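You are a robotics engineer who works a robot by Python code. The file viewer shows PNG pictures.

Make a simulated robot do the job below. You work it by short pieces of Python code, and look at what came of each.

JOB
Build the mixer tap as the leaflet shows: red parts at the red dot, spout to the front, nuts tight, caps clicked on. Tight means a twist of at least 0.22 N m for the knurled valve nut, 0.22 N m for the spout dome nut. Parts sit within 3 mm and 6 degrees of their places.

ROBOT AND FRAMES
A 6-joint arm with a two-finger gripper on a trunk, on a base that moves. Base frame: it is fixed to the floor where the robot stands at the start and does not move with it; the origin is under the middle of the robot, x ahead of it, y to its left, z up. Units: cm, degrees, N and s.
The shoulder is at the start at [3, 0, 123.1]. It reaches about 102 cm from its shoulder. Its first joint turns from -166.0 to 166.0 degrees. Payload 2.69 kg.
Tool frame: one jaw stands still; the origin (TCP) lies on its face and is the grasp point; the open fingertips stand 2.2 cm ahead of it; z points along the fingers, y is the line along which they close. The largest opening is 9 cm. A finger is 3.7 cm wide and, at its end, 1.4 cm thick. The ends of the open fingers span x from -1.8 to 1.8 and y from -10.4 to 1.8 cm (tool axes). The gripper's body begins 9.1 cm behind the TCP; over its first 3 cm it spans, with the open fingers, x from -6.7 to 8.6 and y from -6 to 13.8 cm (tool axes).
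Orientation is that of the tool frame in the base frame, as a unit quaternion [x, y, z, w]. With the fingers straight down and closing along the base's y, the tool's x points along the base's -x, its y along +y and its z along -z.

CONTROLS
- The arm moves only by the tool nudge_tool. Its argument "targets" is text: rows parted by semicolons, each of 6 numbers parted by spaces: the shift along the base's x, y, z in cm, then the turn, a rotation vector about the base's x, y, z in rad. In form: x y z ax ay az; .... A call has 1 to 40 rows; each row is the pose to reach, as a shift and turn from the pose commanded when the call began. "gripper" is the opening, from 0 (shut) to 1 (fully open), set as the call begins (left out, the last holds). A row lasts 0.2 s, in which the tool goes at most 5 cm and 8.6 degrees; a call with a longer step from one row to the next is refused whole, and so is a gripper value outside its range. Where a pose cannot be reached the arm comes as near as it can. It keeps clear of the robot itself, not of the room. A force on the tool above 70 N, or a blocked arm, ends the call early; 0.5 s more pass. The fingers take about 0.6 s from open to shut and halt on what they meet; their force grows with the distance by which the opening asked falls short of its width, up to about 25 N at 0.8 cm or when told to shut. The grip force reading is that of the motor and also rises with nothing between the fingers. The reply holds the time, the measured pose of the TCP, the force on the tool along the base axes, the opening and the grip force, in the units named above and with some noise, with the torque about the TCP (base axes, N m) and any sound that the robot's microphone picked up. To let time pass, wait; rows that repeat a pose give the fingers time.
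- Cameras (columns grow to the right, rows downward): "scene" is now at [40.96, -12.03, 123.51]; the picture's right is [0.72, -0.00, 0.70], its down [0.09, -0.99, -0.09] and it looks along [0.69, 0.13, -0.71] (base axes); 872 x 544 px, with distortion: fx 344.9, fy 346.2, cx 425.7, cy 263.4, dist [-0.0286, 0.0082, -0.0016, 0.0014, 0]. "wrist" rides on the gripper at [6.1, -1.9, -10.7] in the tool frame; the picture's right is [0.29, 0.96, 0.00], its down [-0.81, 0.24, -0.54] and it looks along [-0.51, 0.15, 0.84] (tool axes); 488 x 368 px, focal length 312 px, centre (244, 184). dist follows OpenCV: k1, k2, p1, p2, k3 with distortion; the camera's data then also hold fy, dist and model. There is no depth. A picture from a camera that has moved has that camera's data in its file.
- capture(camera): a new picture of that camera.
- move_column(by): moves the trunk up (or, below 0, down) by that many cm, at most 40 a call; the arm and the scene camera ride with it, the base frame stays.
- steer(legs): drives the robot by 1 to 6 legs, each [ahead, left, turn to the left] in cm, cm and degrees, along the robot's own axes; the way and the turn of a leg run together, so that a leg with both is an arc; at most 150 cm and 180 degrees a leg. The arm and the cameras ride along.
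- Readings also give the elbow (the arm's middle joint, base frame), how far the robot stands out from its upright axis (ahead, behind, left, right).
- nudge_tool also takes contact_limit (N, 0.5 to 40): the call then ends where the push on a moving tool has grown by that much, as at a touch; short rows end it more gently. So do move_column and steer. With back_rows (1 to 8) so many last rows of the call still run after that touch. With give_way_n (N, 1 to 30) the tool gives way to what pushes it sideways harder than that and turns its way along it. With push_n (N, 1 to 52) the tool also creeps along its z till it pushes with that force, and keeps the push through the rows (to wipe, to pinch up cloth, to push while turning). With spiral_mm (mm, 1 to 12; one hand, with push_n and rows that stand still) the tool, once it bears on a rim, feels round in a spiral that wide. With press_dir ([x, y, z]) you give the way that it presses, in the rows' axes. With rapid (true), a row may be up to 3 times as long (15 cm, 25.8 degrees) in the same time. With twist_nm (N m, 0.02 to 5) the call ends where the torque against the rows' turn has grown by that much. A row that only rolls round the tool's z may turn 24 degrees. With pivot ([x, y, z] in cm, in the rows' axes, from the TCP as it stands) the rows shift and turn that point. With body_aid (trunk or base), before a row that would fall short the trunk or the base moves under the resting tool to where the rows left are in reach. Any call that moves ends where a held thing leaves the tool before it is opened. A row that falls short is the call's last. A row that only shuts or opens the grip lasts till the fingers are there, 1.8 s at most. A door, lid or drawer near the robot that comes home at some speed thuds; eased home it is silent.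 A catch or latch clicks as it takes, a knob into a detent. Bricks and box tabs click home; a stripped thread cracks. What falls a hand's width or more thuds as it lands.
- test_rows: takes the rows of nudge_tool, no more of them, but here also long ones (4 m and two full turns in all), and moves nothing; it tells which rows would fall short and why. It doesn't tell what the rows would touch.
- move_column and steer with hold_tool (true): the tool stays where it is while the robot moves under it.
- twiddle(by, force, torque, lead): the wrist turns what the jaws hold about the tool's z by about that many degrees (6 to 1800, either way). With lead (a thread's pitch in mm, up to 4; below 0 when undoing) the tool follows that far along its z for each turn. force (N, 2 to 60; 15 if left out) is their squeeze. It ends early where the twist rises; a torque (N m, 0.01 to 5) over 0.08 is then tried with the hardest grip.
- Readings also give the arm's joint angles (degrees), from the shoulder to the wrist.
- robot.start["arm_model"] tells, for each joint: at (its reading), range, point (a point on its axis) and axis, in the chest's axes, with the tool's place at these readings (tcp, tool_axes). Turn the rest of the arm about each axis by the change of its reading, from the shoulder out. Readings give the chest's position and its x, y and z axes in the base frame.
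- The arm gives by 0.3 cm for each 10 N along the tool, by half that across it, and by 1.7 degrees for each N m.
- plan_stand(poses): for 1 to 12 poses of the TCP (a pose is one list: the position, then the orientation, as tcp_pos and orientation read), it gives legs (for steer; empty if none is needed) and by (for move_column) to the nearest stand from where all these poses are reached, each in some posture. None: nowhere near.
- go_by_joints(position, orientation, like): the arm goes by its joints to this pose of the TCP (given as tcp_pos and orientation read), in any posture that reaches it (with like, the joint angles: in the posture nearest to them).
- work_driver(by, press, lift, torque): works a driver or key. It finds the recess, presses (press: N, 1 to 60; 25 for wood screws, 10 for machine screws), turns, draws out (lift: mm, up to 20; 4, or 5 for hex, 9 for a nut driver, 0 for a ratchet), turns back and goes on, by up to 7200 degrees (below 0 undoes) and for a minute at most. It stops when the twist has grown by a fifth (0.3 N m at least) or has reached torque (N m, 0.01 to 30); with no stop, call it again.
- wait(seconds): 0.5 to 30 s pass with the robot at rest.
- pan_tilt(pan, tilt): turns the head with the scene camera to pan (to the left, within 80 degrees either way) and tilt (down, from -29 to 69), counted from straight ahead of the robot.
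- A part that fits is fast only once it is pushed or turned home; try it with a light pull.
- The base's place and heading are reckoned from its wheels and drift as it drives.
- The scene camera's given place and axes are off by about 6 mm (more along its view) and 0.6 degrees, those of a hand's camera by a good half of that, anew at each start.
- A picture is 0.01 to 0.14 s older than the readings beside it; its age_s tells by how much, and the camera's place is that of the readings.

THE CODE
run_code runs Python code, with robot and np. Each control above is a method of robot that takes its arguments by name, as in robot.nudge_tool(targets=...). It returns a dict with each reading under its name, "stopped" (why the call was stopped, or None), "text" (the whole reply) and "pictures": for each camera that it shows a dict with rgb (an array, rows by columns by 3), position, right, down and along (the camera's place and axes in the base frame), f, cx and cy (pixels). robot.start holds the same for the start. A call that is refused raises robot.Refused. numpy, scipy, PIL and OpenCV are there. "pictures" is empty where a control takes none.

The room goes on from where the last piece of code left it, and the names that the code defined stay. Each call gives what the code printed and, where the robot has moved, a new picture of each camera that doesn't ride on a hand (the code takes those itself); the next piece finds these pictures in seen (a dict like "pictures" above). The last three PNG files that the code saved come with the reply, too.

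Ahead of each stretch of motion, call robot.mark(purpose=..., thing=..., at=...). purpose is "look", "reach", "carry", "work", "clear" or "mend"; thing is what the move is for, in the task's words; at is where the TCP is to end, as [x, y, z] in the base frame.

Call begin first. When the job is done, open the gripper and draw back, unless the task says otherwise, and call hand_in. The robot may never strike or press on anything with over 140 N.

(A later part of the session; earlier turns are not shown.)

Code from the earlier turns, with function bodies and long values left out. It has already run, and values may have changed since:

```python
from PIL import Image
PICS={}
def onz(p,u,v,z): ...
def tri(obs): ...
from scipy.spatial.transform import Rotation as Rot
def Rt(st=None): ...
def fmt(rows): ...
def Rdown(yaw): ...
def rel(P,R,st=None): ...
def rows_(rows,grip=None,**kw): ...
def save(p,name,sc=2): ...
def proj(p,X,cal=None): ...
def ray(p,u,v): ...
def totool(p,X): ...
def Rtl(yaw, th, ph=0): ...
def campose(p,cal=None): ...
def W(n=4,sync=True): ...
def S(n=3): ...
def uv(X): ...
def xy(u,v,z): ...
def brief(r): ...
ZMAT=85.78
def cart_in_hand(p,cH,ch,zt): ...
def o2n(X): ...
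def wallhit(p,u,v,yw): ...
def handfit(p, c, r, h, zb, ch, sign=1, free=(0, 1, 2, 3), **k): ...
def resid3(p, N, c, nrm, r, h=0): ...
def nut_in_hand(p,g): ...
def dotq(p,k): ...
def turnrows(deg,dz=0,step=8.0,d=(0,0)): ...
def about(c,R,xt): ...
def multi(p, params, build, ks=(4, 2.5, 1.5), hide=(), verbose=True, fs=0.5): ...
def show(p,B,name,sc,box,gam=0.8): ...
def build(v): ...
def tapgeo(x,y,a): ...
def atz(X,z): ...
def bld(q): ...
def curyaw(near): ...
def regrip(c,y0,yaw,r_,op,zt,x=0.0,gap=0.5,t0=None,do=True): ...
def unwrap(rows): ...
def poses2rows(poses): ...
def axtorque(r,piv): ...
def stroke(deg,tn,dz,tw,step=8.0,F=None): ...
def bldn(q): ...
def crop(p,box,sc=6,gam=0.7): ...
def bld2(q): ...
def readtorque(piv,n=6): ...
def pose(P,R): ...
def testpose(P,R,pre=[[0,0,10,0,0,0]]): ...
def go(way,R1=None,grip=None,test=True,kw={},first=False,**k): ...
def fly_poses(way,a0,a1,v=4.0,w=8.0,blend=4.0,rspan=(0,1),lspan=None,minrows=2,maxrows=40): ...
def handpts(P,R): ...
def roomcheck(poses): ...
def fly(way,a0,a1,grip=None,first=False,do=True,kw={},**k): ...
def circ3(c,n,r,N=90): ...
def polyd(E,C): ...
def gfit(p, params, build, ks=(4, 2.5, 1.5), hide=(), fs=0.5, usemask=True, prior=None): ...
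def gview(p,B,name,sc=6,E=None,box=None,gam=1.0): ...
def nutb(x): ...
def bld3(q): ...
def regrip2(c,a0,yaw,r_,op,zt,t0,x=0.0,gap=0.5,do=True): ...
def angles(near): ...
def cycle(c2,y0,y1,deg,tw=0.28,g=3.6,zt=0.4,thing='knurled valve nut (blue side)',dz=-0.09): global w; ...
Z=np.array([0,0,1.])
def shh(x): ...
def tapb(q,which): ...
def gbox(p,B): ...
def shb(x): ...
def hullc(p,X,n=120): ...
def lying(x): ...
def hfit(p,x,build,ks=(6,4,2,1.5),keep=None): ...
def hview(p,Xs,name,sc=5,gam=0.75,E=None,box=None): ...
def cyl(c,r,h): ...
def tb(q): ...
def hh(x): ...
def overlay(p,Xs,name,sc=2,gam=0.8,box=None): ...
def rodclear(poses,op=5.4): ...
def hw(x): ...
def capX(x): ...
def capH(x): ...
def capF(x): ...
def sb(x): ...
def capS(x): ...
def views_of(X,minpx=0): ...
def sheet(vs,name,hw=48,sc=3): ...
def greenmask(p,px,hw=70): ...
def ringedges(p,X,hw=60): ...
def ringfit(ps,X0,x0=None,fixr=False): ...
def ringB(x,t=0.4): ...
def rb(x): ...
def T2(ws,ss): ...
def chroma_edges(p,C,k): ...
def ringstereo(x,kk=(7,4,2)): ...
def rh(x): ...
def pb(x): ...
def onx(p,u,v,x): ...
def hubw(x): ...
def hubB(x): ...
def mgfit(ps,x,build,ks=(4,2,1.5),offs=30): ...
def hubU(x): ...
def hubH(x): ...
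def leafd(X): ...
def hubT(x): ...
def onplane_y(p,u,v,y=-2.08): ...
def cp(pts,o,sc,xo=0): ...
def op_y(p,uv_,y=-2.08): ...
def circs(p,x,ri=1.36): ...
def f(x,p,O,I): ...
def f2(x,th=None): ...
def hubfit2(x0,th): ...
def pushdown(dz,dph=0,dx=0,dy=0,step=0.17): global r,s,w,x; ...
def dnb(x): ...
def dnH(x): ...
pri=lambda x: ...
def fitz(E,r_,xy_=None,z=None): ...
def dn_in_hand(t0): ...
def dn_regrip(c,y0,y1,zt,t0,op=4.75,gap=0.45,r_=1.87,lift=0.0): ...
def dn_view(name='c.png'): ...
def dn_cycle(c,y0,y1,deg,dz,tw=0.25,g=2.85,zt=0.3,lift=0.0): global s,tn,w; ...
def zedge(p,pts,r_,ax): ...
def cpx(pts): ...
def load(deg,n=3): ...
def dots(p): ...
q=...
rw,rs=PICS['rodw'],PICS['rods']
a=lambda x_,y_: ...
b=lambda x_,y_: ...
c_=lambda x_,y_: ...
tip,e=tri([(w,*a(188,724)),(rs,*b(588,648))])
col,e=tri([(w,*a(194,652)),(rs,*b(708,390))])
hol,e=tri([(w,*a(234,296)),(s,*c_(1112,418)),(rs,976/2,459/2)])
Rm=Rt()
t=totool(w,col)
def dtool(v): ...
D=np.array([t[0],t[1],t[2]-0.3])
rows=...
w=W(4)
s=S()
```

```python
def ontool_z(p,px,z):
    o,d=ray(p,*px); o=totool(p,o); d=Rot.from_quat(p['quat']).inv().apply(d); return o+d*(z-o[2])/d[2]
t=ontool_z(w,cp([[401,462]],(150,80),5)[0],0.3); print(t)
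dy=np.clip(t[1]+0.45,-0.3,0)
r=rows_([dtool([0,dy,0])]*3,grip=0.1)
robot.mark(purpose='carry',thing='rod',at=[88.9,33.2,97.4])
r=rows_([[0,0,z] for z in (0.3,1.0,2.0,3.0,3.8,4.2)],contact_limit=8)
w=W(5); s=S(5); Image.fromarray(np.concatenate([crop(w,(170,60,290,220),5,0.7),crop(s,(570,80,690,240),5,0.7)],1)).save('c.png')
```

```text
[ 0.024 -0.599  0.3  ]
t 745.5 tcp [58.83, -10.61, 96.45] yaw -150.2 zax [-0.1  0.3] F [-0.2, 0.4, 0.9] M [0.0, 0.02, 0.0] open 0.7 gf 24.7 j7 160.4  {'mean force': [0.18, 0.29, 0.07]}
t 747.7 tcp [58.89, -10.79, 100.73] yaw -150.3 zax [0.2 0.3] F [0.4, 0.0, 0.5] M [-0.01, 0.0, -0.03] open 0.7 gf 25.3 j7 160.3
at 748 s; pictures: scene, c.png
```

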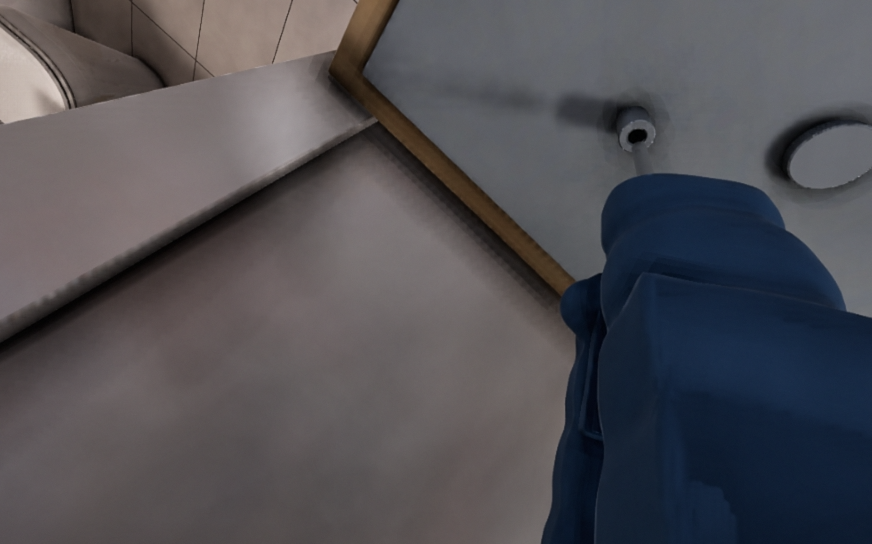

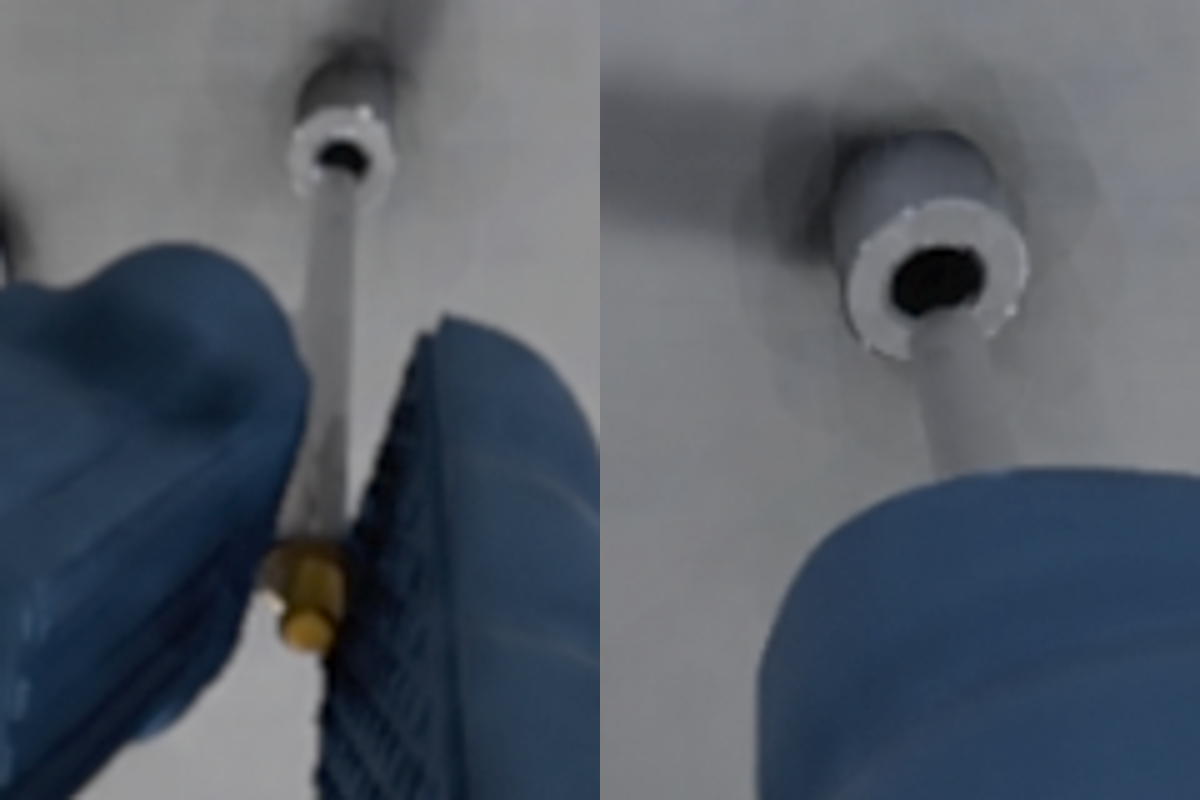

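```python
PICS['rod3w']=w; PICS['rod3s']=s
E,e=tri([(w,*cp([[337,187]],(170,60),5)[0]),(s,*cp([[950,338]],(570,80),5,600)[0])]); print(totool(w,E),e)
te=ontool_z(w,cp([[337,187]],(170,60),5)[0],10.7); print(te, ontool_z(s,cp([[950,338]],(570,80),5,600)[0],10.7), ontool_z(w,cp([[309,628]],(170,60),5)[0],-0.57))
pw=PICS['dn_done_w']; Gd=onz(pw,499/2-.25,123/2-.25,88.52); print('guide',Gd,uv(Gd))
R=Rdown(-150); Pe=about(atz(Gd,89.7),R,te); off=Pe-atz(Gd,89.7)
r=fly([xy(81.5,27,90.8)+off,xy(82.6,42.5,90.6)+off,Pe],(-150.3,0,0),(-150,0,0),v=3.2,blend=4.0)
w=W(5); s=S(5)
def rodview(name='c.png',sc=9):
    a=proj(w,Gd[None])[0].astype(int); b=proj(s,Gd[None])[0].astype(int); rodview.o=((a[0]-35,a[1]-30),(b[0]-35,b[1]-30))
    Image.fromarray(np.concatenate([crop(w,(a[0]-35,a[1]-30,a[0]+35,a[1]+60),sc,0.7),crop(s,(b[0]-35,b[1]-30,b[0]+35,b[1]+60),sc,0.7)],1)).save(name)
rodview(); save(w,'d.png',2)
```

```text
[ 0.189 -0.515 10.091] [0.03798094629904229, 0.03798094629904356]
[-0.029 -0.485 10.7  ] [ 0.118 -0.684 10.7  ] [-0.025 -0.487 -0.57 ]
guide [88.966 32.762 88.52 ] [84.005 43.948 88.52 ]
22 rows; wall, leaflet (np.float64(4.2), np.float64(4.4)) 
t 753.0 tcp [88.77, 32.94, 100.25] yaw -149.7 zax [ 0.1 -0.1] F [0.6, -0.6, -0.5] M [0.01, 0.0, -0.01] open 0.7 gf 24.6 j7 112.0
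at 753 s; pictures: scene, c.png, d.png
```

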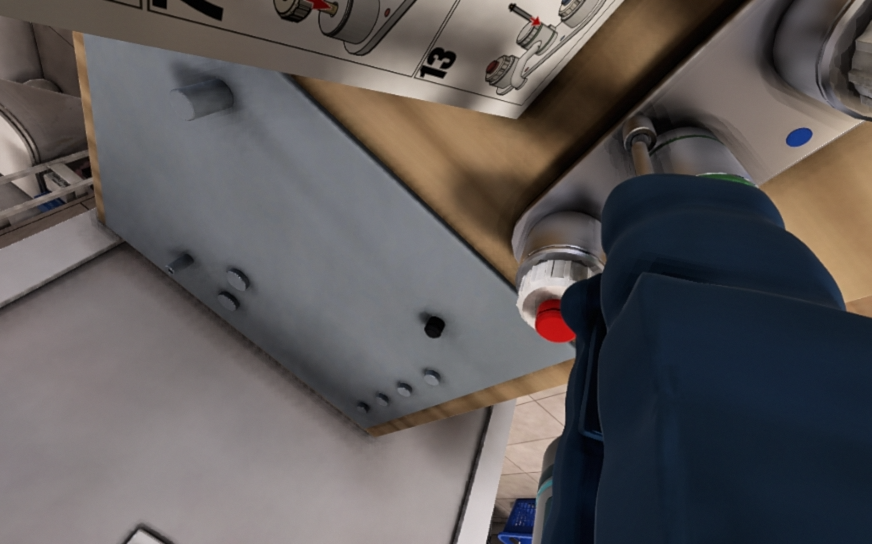

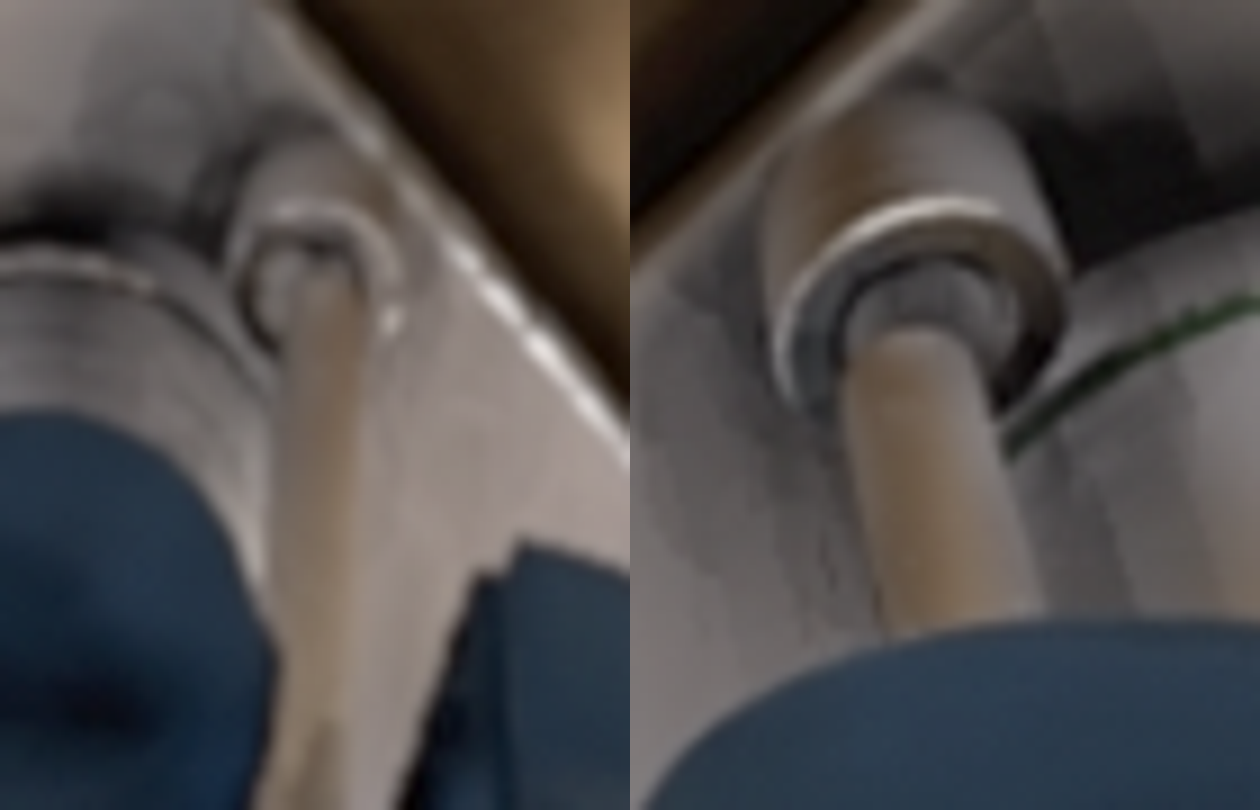

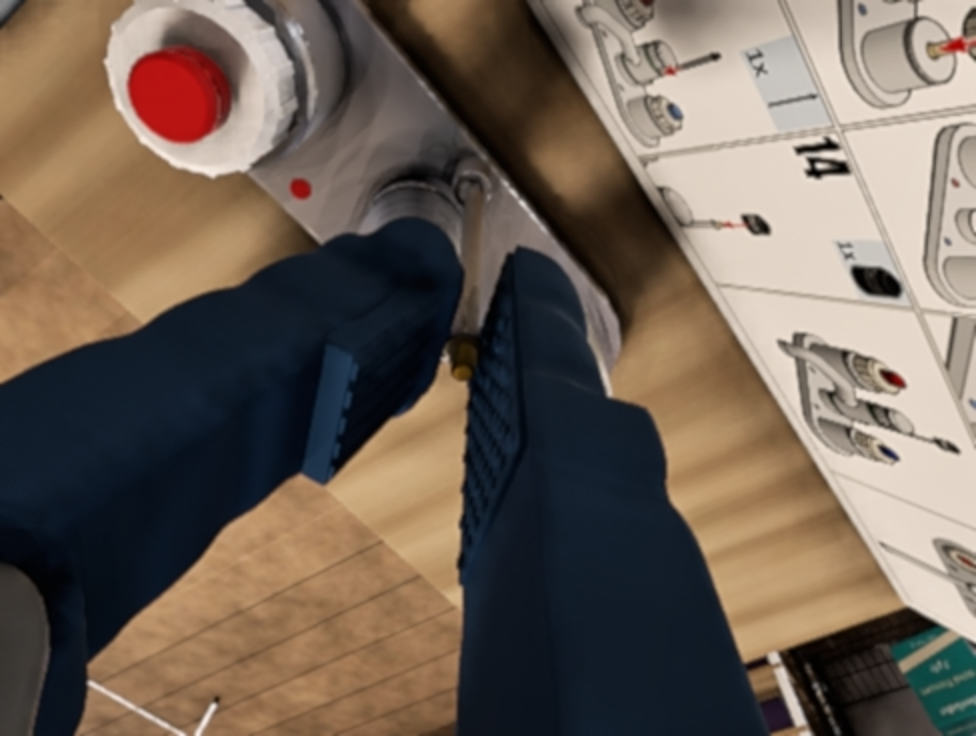

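```python
def rodoff(gw,ew,gs,es,sc=9):
    o1,o2=rodview.o
    G_,e1=tri([(w,*cp([gw],o1,sc)[0]),(s,*cp([gs],o2,sc,70*sc)[0])]); E_,e2=tri([(w,*cp([ew],o1,sc)[0]),(s,*cp([es],o2,sc,70*sc)[0])])
    print('stereo: guide',totool(w,G_),'end',totool(w,E_),'diff',G_-E_,np.round(e1+e2,2))
    zg=totool(w,Gd)[2]
    for p,o_,xo,g_,e_ in ((w,o1,0,gw,ew),(s,o2,70*sc,gs,es)):
        a=ontool_z(p,cp([g_],o_,sc,xo)[0],zg); b=ontool_z(p,cp([e_],o_,sc,xo)[0],10.7); print(a,b,'diff world',Rt().apply(a-b))
    return G_-E_
d=rodoff((313,292),(333,305),(925,335),(913,372))
```

```text
stereo: guide [ 0.021 -0.607 10.983] end [ 0.211 -0.504 10.042] diff [ 0.219  0.007 -0.94 ] [0.03 0.03 0.   0.  ]
[-0.255 -0.568 11.815] [ 0.019 -0.459 10.7  ] diff world [ 0.294  0.045 -1.114]
[-0.092 -0.836 11.815] [ 0.095 -0.702 10.7  ] diff world [ 0.232 -0.021 -1.114]
at 753 s; pictures: none, as the robot has not moved
```

```python
r=rows_([[0.12,0.005,-0.15],[0.25,0.01,-0.45],[0.25,0.01,-0.7]])
w=W(5); s=S(5); rodview()
```

```text
t 754.1 tcp [88.91, 32.95, 99.64] yaw -149.7 zax [ 0.  -0.1] F [-1.3, 0.5, 0.0] M [0.0, 0.01, 0.0] open 0.7 gf 25.2 j7 111.8
at 754 s; pictures: scene, c.png
```

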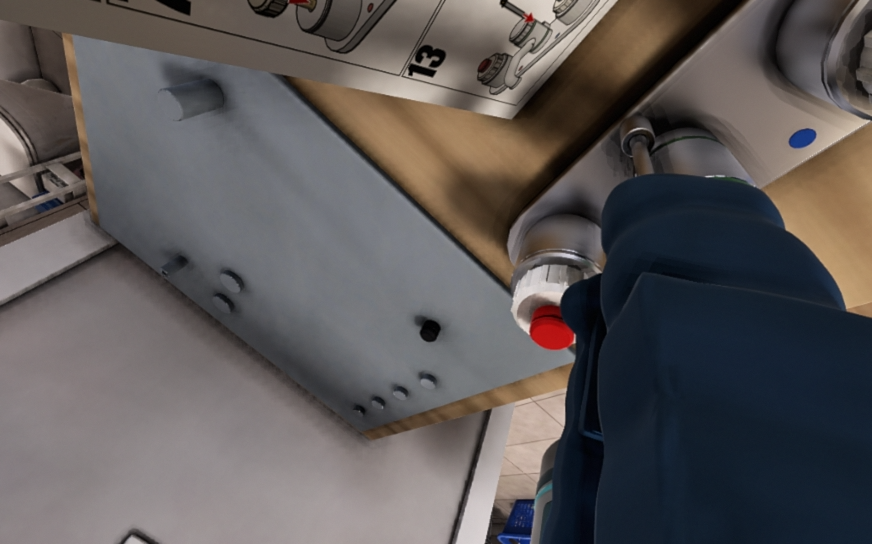

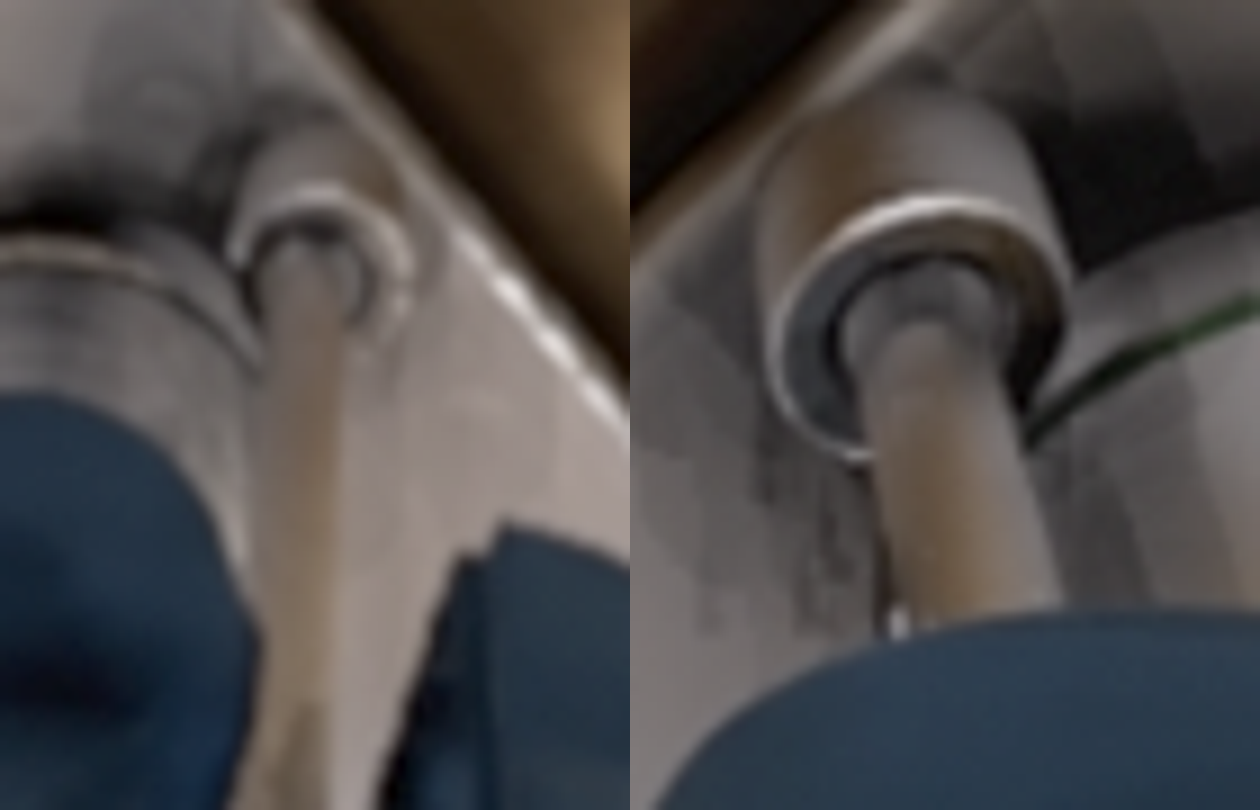

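```python
d=rodoff((321,279),(309,288),(920,334),(924,368))
dx,dy=np.clip(d[:2],-0.12,0.12)
r=rows_([[dx,dy,-z] for z in (0.1,0.25,0.4,0.55,0.7,0.9,1.15,1.4,1.65,1.85,2.0,2.12,2.24,2.36,2.48,2.6,2.72)],contact_limit=2.5)
w=W(5); s=S(5); rodview(); print(w['tcp']); save(w,'d.png',2)
```

```text
stereo: guide [ 0.231 -0.47  10.19 ] end [ 0.208 -0.555  9.942] diff [-0.063  0.061 -0.249] [0.01 0.01 0.01 0.01]
[ 0.012 -0.414 10.97 ] [-0.002 -0.501 10.7  ] diff world [-0.056  0.068 -0.27 ]
[ 0.09  -0.701 10.97 ] [ 0.061 -0.789 10.7  ] diff world [-0.069  0.061 -0.27 ]
t 758.2 tcp [88.71, 33.0, 96.94] yaw -149.7 zax [0. 0.] F [0.2, -0.6, 0.9] M [0.0, 0.07, 0.0] open 0.7 gf 25.1 j7 111.9 STOP stopped in row 17: the force on the tool changed by as much as was ask 
[88.77  33.204 97.021]
at 758 s; pictures: scene, c.png, d.png
```

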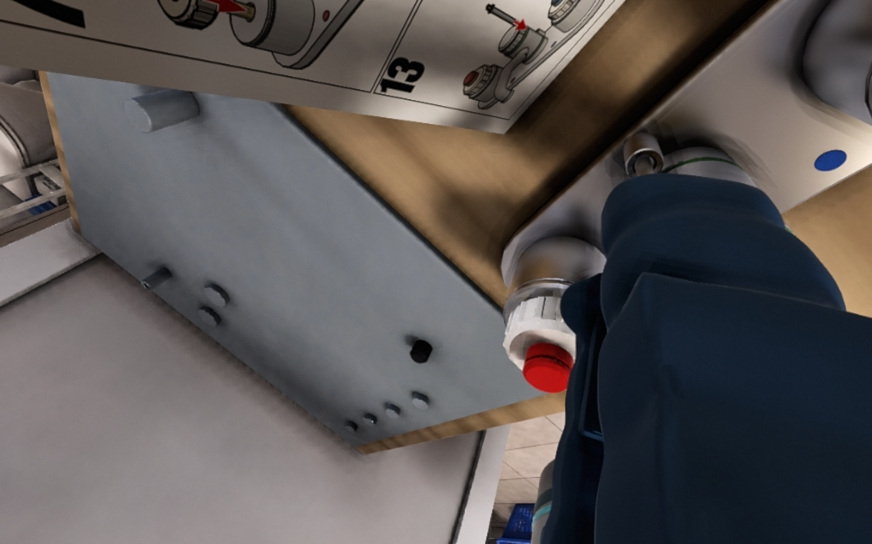

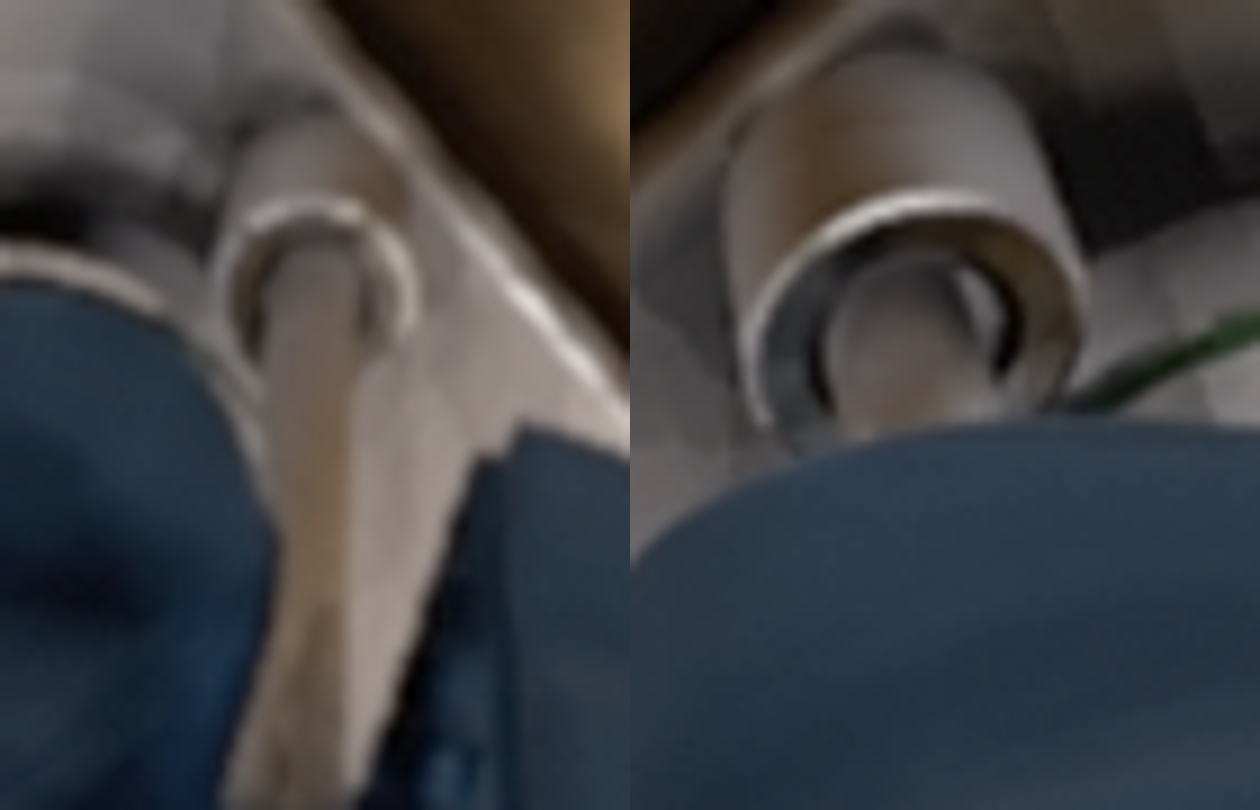

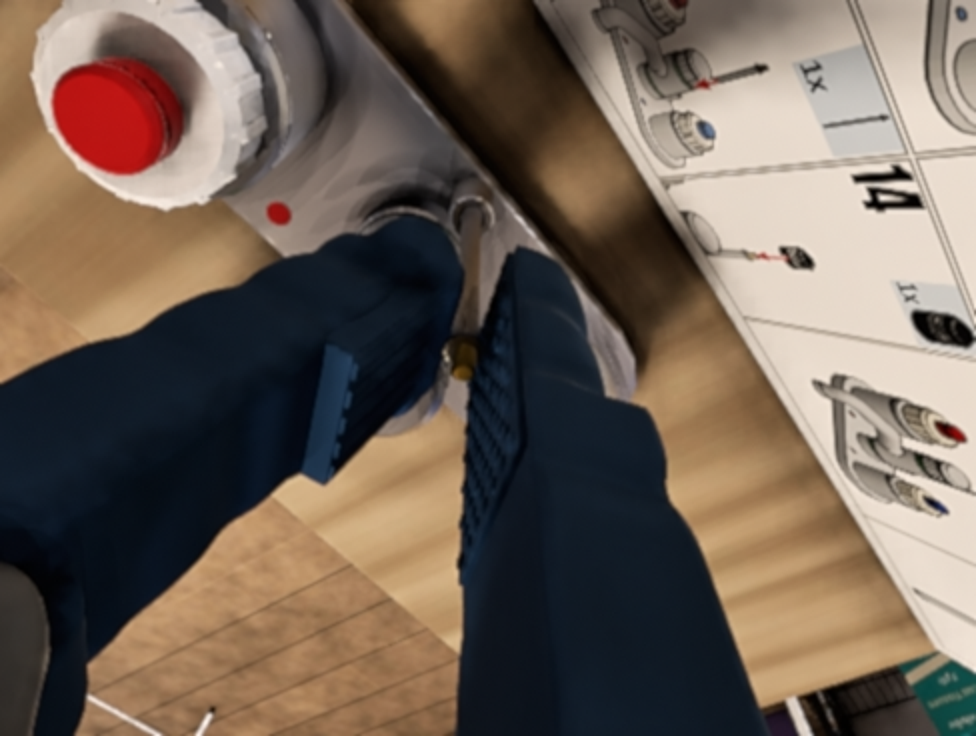

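```python
PICS['rod4w']=w
d=Rt().apply([0,0.45,0]); P=np.array(w['tcp'])
robot.mark(purpose='clear',thing='rod',at=[float(P[0]+d[0]),float(P[1]+d[1]),101.0])
r=rows_([[0,0,0.1],[d[0]*0.4,d[1]*0.4,0.18],[d[0],d[1],0.4],[d[0],d[1],1.4],[d[0],d[1],2.8],[d[0],d[1],3.9]],grip=2.4)
w=W(5); s=S(5); PICS['rod5w']=w; PICS['rod5s']=s
Image.fromarray(np.concatenate([crop(w,(180,60,270,180),8,0.7),crop(s,(590,100,680,220),8,0.7)],1)).save('c.png'); save(w,'d.png',2)
```

```text
t 759.8 tcp [88.71, 33.5, 100.99] yaw -149.7 zax [ 0.  -0.1] F [0.8, 0.6, -0.1] M [0.0, -0.01, 0.0] open 2.37 gf 0.1 j7 111.4
at 760 s; pictures: scene, c.png, d.png
```

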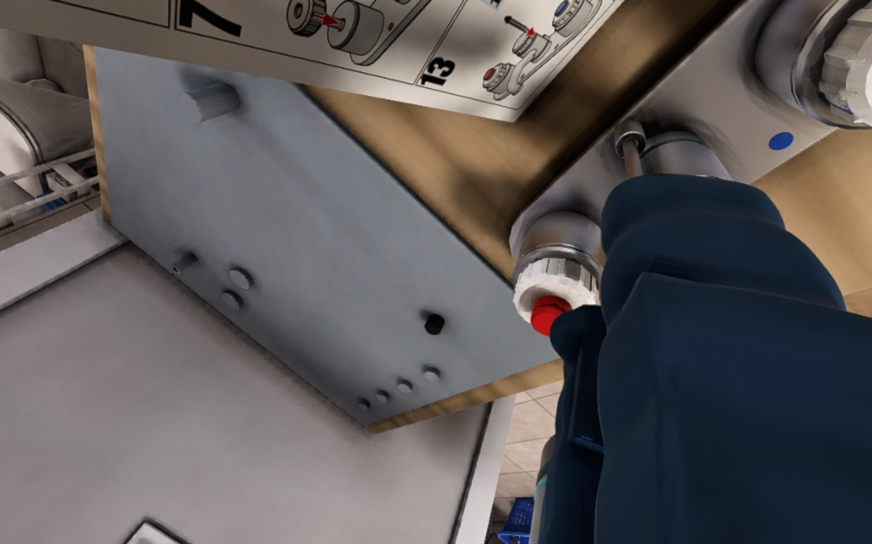

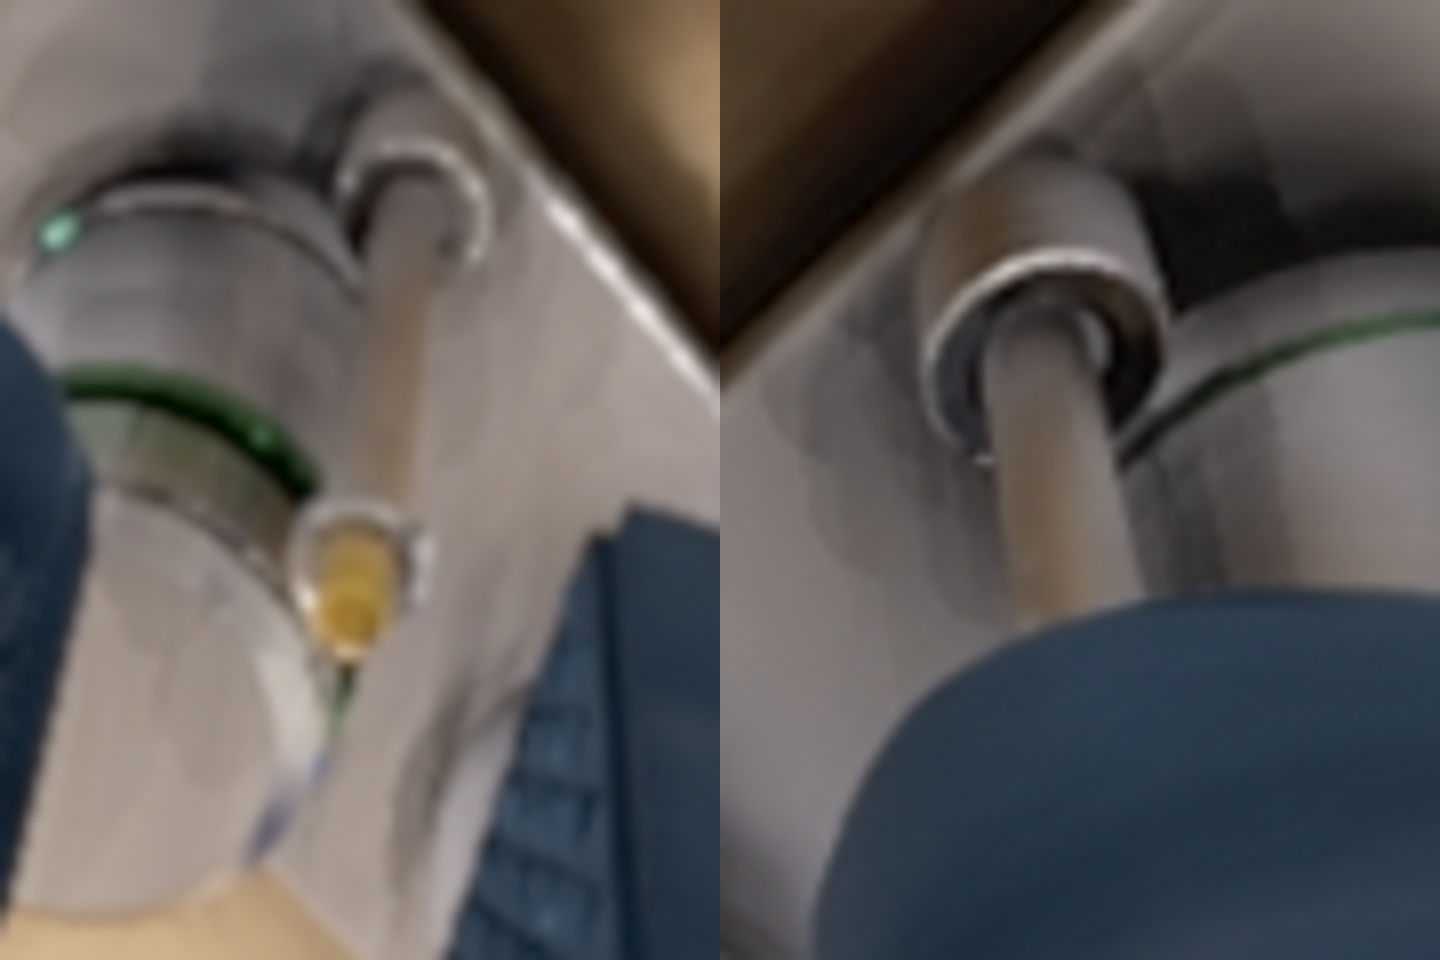

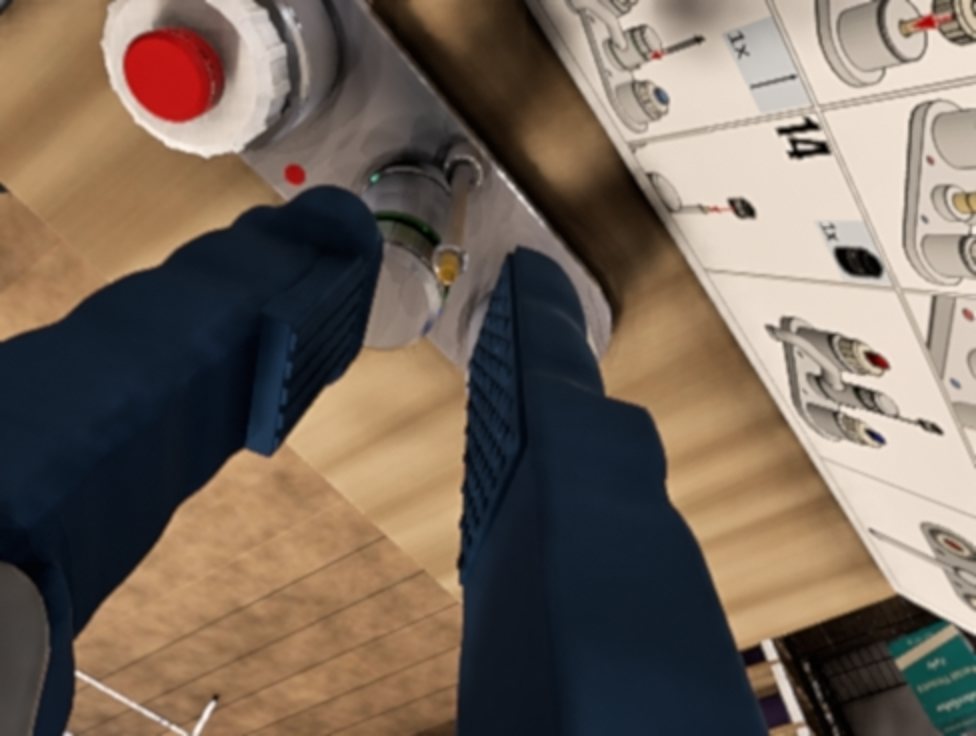

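```python
rt5=cp([[347,627]],(180,60),8)[0]; print(onz(w,*rt5,97.6),onz(w,*cp([[414,215]],(180,60),8)[0],88.52))
K0=np.array([89.45,9.33,87.05]); R=Rtl(-181,9.5,0); Pe=about(K0,R,[0.3,-1.25,3.7]); P=np.array(w['tcp']); print(uv(Pe))
robot.mark(purpose='reach',thing='black knob',at=[float(v) for v in about(K0,R,[0,-1.1,0.8])])
r=fly([P+[0,-3,0.5],atz(Pe+[0,5,0],99.0),Pe],(-149.7,0,0),(-181,9.5,0),v=3.8,blend=4.0,rspan=(0.05,0.9))
w=W(5); s=S(5); PICS['knw']=w; PICS['kns']=s
q=proj(w,K0[None])[0].astype(int); ko=(q[0]-30,q[1]-40); Image.fromarray(crop(w,(ko[0],ko[1],ko[0]+60,ko[1]+70),12,0.45)).save('c.png'); save(w,'d.png',2)
```

```text
[89.085 32.687 97.6  ] [88.996 32.712 88.52 ]
[87.732 21.425 90.906]
10 rows; wall, leaflet (np.float64(26.5), np.float64(6.0)) would fall short: row 7, 8, 9, 10 (row 7: joint 6 at its end (1 is at the shoulder); short by 2.5 cm and 4.0 degrees; another posture of the arm reaches the last pose; with body_aid the robot looks fo
Traceback (most recent call last):
  File "code292", line 4, in <module>
    r=fly([P+[0,-3,0.5],atz(Pe+[0,5,0],99.0),Pe],(-149.7,0,0),(-181,9.5,0),v=3.8,blend=4.0,rspan=(0.05,0.9))
  File "code127", line 38, in fly
    assert 'every row' in t and min(rc)>1.0
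           ^^^^^^^^^^^^^^^^^^^^^^^^^^^^^^^^
AssertionError
at 760 s; pictures: scene
```

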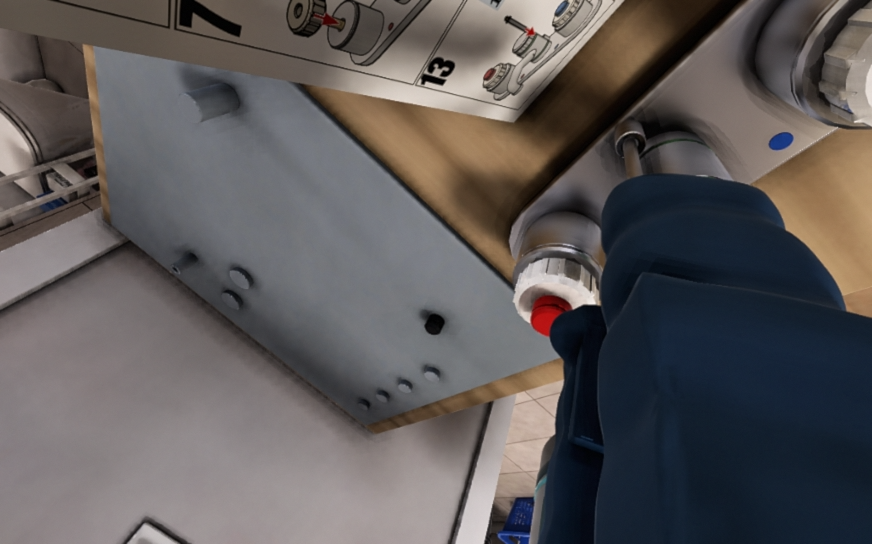

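```python
R=Rtl(-152,9.5,0); Pe=about(K0,R,[0.3,-1.25,3.7]); P=np.array(w['tcp']); print(uv(Pe))
robot.mark(purpose='reach',thing='black knob',at=[float(v) for v in about(K0,R,[0,-1.1,0.8])])
r=fly([P+[0,-3,0.5],atz(Pe+[0,5,0],99.0),Pe],(-149.7,0,0),(-152,9.5,0),v=3.8,blend=4.0,rspan=(0.1,0.9))
w=W(5); s=S(5); PICS['knw']=w; PICS['kns']=s
q=proj(w,K0[None])[0].astype(int); ko=(q[0]-30,q[1]-40); Image.fromarray(crop(w,(ko[0],ko[1],ko[0]+60,ko[1]+70),12,0.45)).save('c.png'); save(w,'d.png',2)
```

```text
[87.387 21.454 90.906]
10 rows; wall, leaflet (np.float64(26.5), np.float64(6.0)) would fall short: row 8, 9, 10 (row 8: joint 6 at its end (1 is at the shoulder); short by 1.3 cm and 2.0 degrees; another posture of the arm reaches the last pose; with body_aid the robot looks for a
Traceback (most recent call last):
  File "code293", line 3, in <module>
    r=fly([P+[0,-3,0.5],atz(Pe+[0,5,0],99.0),Pe],(-149.7,0,0),(-152,9.5,0),v=3.8,blend=4.0,rspan=(0.1,0.9))
  File "code127", line 38, in fly
    assert 'every row' in t and min(rc)>1.0
           ^^^^^^^^^^^^^^^^^^^^^^^^^^^^^^^^
AssertionError
at 760 s; pictures: scene
```

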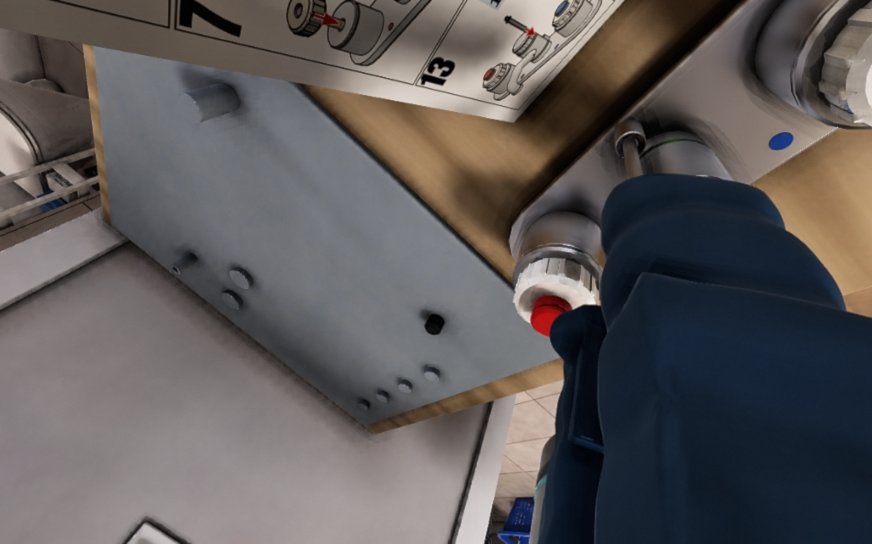

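```python
RTIP=np.array([89.05,32.7,97.6])
for yaw in (-110,-80,-50,-20,10,40,85):
    R=Rtl(yaw,9.5,0); Pk=about(K0,R,[0,-1.0,0.7]); Pr=about(RTIP,R,[0,-0.8,1.2])
    mid=[rel(atz(Pk,101),Rtl((-150+yaw)/2,5,0)),rel(atz(Pk,99),R),rel(Pk,R),rel(atz(Pk,102),R),rel(atz(Pr,102),R),rel(Pr,R)]
    t=robot.test_rows(targets=fmt(unwrap(mid)))['text']; print(yaw,t[:110],roomcheck([(Pk,R),(Pr,R)]))
```

```text
-110 would fall short: row 3 (row 3: joint 6 at its end (1 is at the shoulder); short by 5.0 cm and 1.0 degrees; an (np.float64(26.1), np.float64(6.3))
-80 every row is in reach (np.float64(25.3), np.float64(7.1))
-50 every row is in reach (np.float64(24.1), np.float64(7.4))
-20 every row is in reach (np.float64(24.1), np.float64(9.1))
10 every row is in reach (np.float64(24.9), np.float64(8.8))
40 every row is in reach (np.float64(25.6), np.float64(8.3))
85 every row is in reach (np.float64(28.5), np.float64(7.6))
at 760 s; pictures: scene
```

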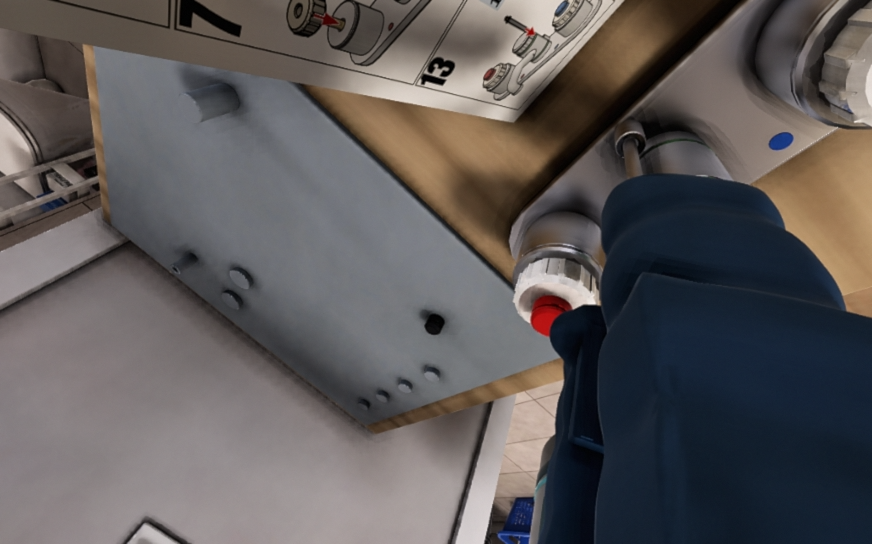

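```python
R=Rtl(55,9.5,0); Pe=about(K0,R,[0.3,-1.25,3.7]); P=np.array(w['tcp']); print(uv(Pe))
robot.mark(purpose='reach',thing='black knob',at=[float(v) for v in about(K0,R,[0,-1.1,0.8])])
poses=fly([P+[0,-3,1.0],atz(Pe+[0,4,0],100.0),Pe],(-149.7,0,0),(55,9.5,0),v=3.8,blend=4.0,rspan=(0.06,0.88),lspan=(0.55,0.95),do=False)
def tipclear(poses,X,op=2.4):
    best=99
    for P_,R_ in poses:
        t=R_.inv().apply(X-P_)
        d1=np.linalg.norm(np.maximum(0,[abs(t[0])-2.4,max(-op-2.5-t[1],t[1]-4),t[2]-2.2])); d2=np.linalg.norm(np.maximum(0,[max(-6.7-t[0],t[0]-8.7),max(-6-t[1],t[1]-13.8),t[2]+7.3])); best=min(best,d1,d2)
    return round(best,2)
print(tipclear(poses,RTIP),tipclear(poses,np.array([91.7,25,94.5])))
assert tipclear(poses,RTIP)>0.9
r=fly([P+[0,-3,1.0],atz(Pe+[0,4,0],100.0),Pe],(-149.7,0,0),(55,9.5,0),v=3.8,blend=4.0,rspan=(0.06,0.88),lspan=(0.55,0.95))
w=W(5); s=S(5); PICS['knw']=w; PICS['kns']=s
q=proj(w,K0[None])[0].astype(int); ko=(q[0]-30,q[1]-40); Image.fromarray(crop(w,(ko[0],ko[1],ko[0]+60,ko[1]+70),12,0.45)).save('c.png'); save(w,'d.png',2)
```

```text
[87.916 20.219 90.906]
39 rows; wall, leaflet (np.float64(26.5), np.float64(5.8)) 
1.16 4.1
39 rows; wall, leaflet (np.float64(26.5), np.float64(5.8)) 
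t 768.5 tcp [89.91, 8.7, 90.97] yaw 54.9 zax [ 7.4 -5.1] F [0.4, -0.6, 0.7] M [0.0, -0.01, 0.0] open 2.45 gf 0.0 j7 -75.7
at 769 s; pictures: scene, c.png, d.png
```

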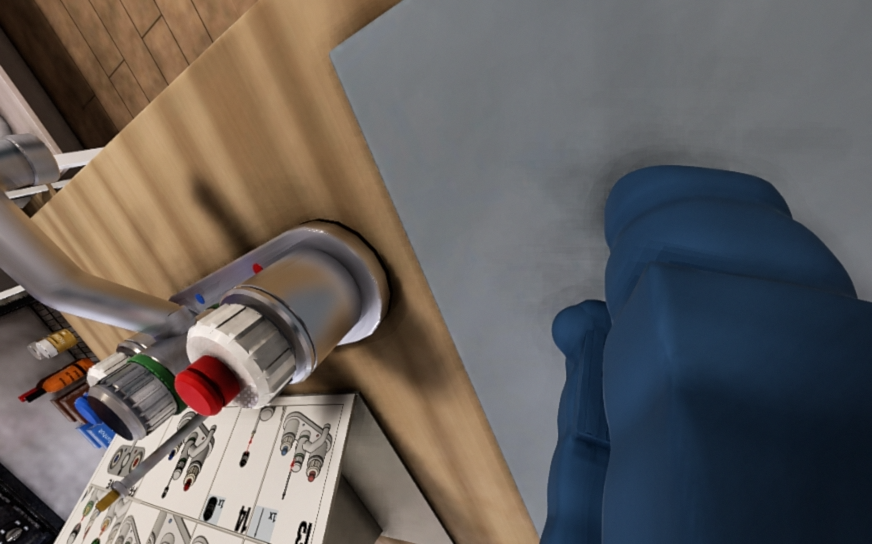

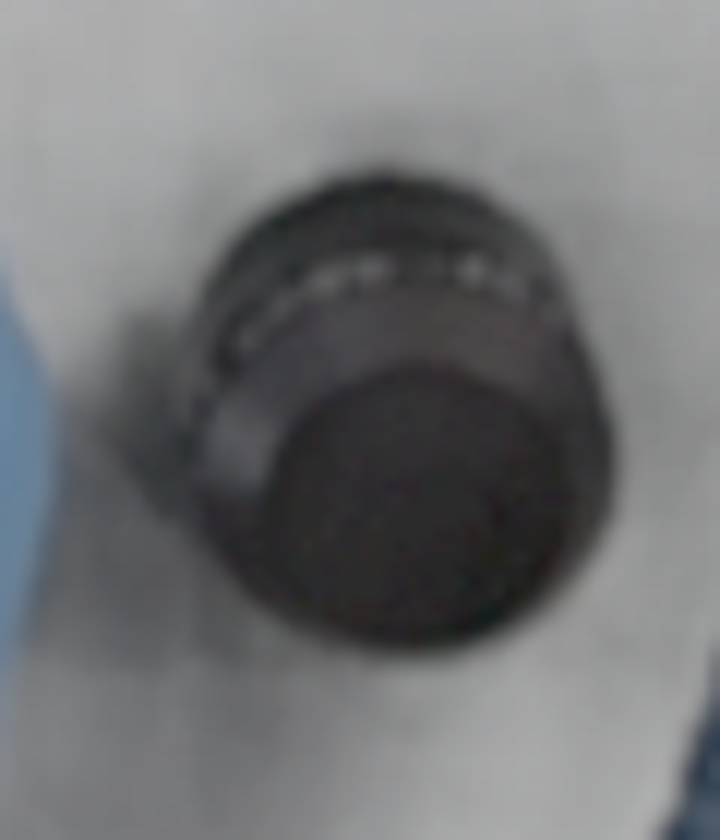

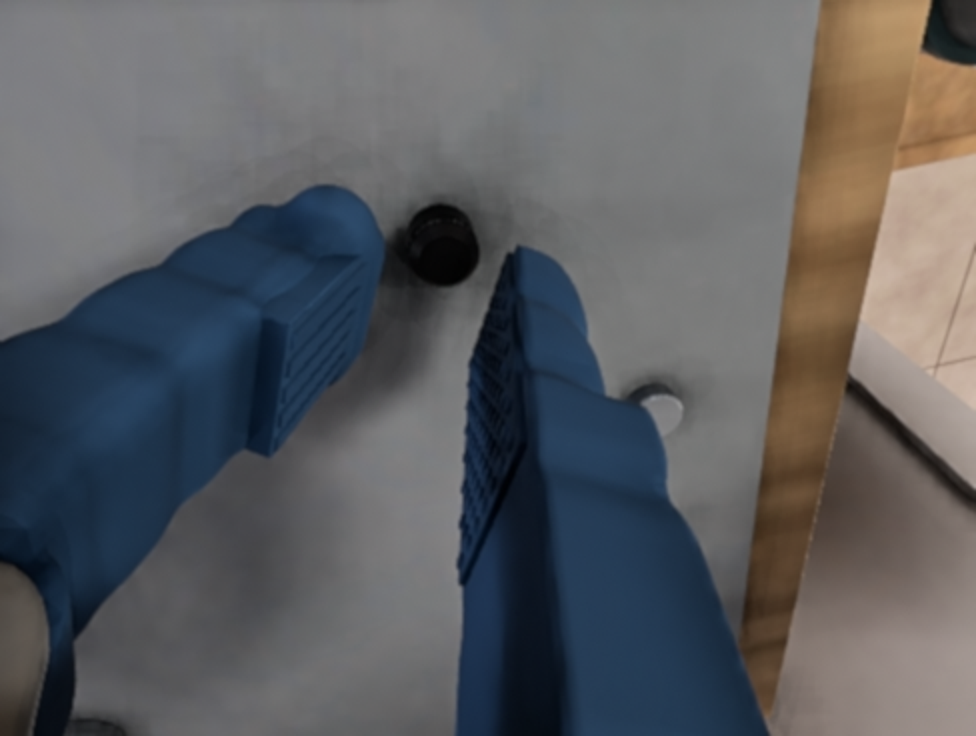

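```python
Image.fromarray(crop(s,(70,290,250,520),5,0.75)).save('d.png')
pk=PICS['dnw']
K1,e=tri([(w,*cp([[417,507]],ko,12)[0]),(pk,*cp([[218,915]],(160,65),7)[0]),(PICS['w192'],*cp([[765,280]],(414-45,173-45),8)[0])]); print(K1,e)
def knB(x,h=None):
    c=np.array([x[0],x[1],x[2]]); return [(c,Z,0.62,None),(c-0.3*Z,Z,0.85,None),(atz(c,ZMAT),Z,0.85,None)]
for zt in (87.1,87.25):
    print(onz(w,*cp([[417,507]],ko,12)[0],zt))
K1=onz(w,*cp([[417,507]],ko,12)[0],87.2); gview(w,knB(K1),'c.png',12,box=(ko[0],ko[1],ko[0]+60,ko[1]+70),gam=0.45)
```

```text
[89.497  9.189 86.882] [0.11816770825731557, 0.057151545142536904, 0.16887459232153348]
[89.607  9.215 87.1  ]
[89.618  9.285 87.25 ]
at 769 s; pictures: d.png, c.png
```

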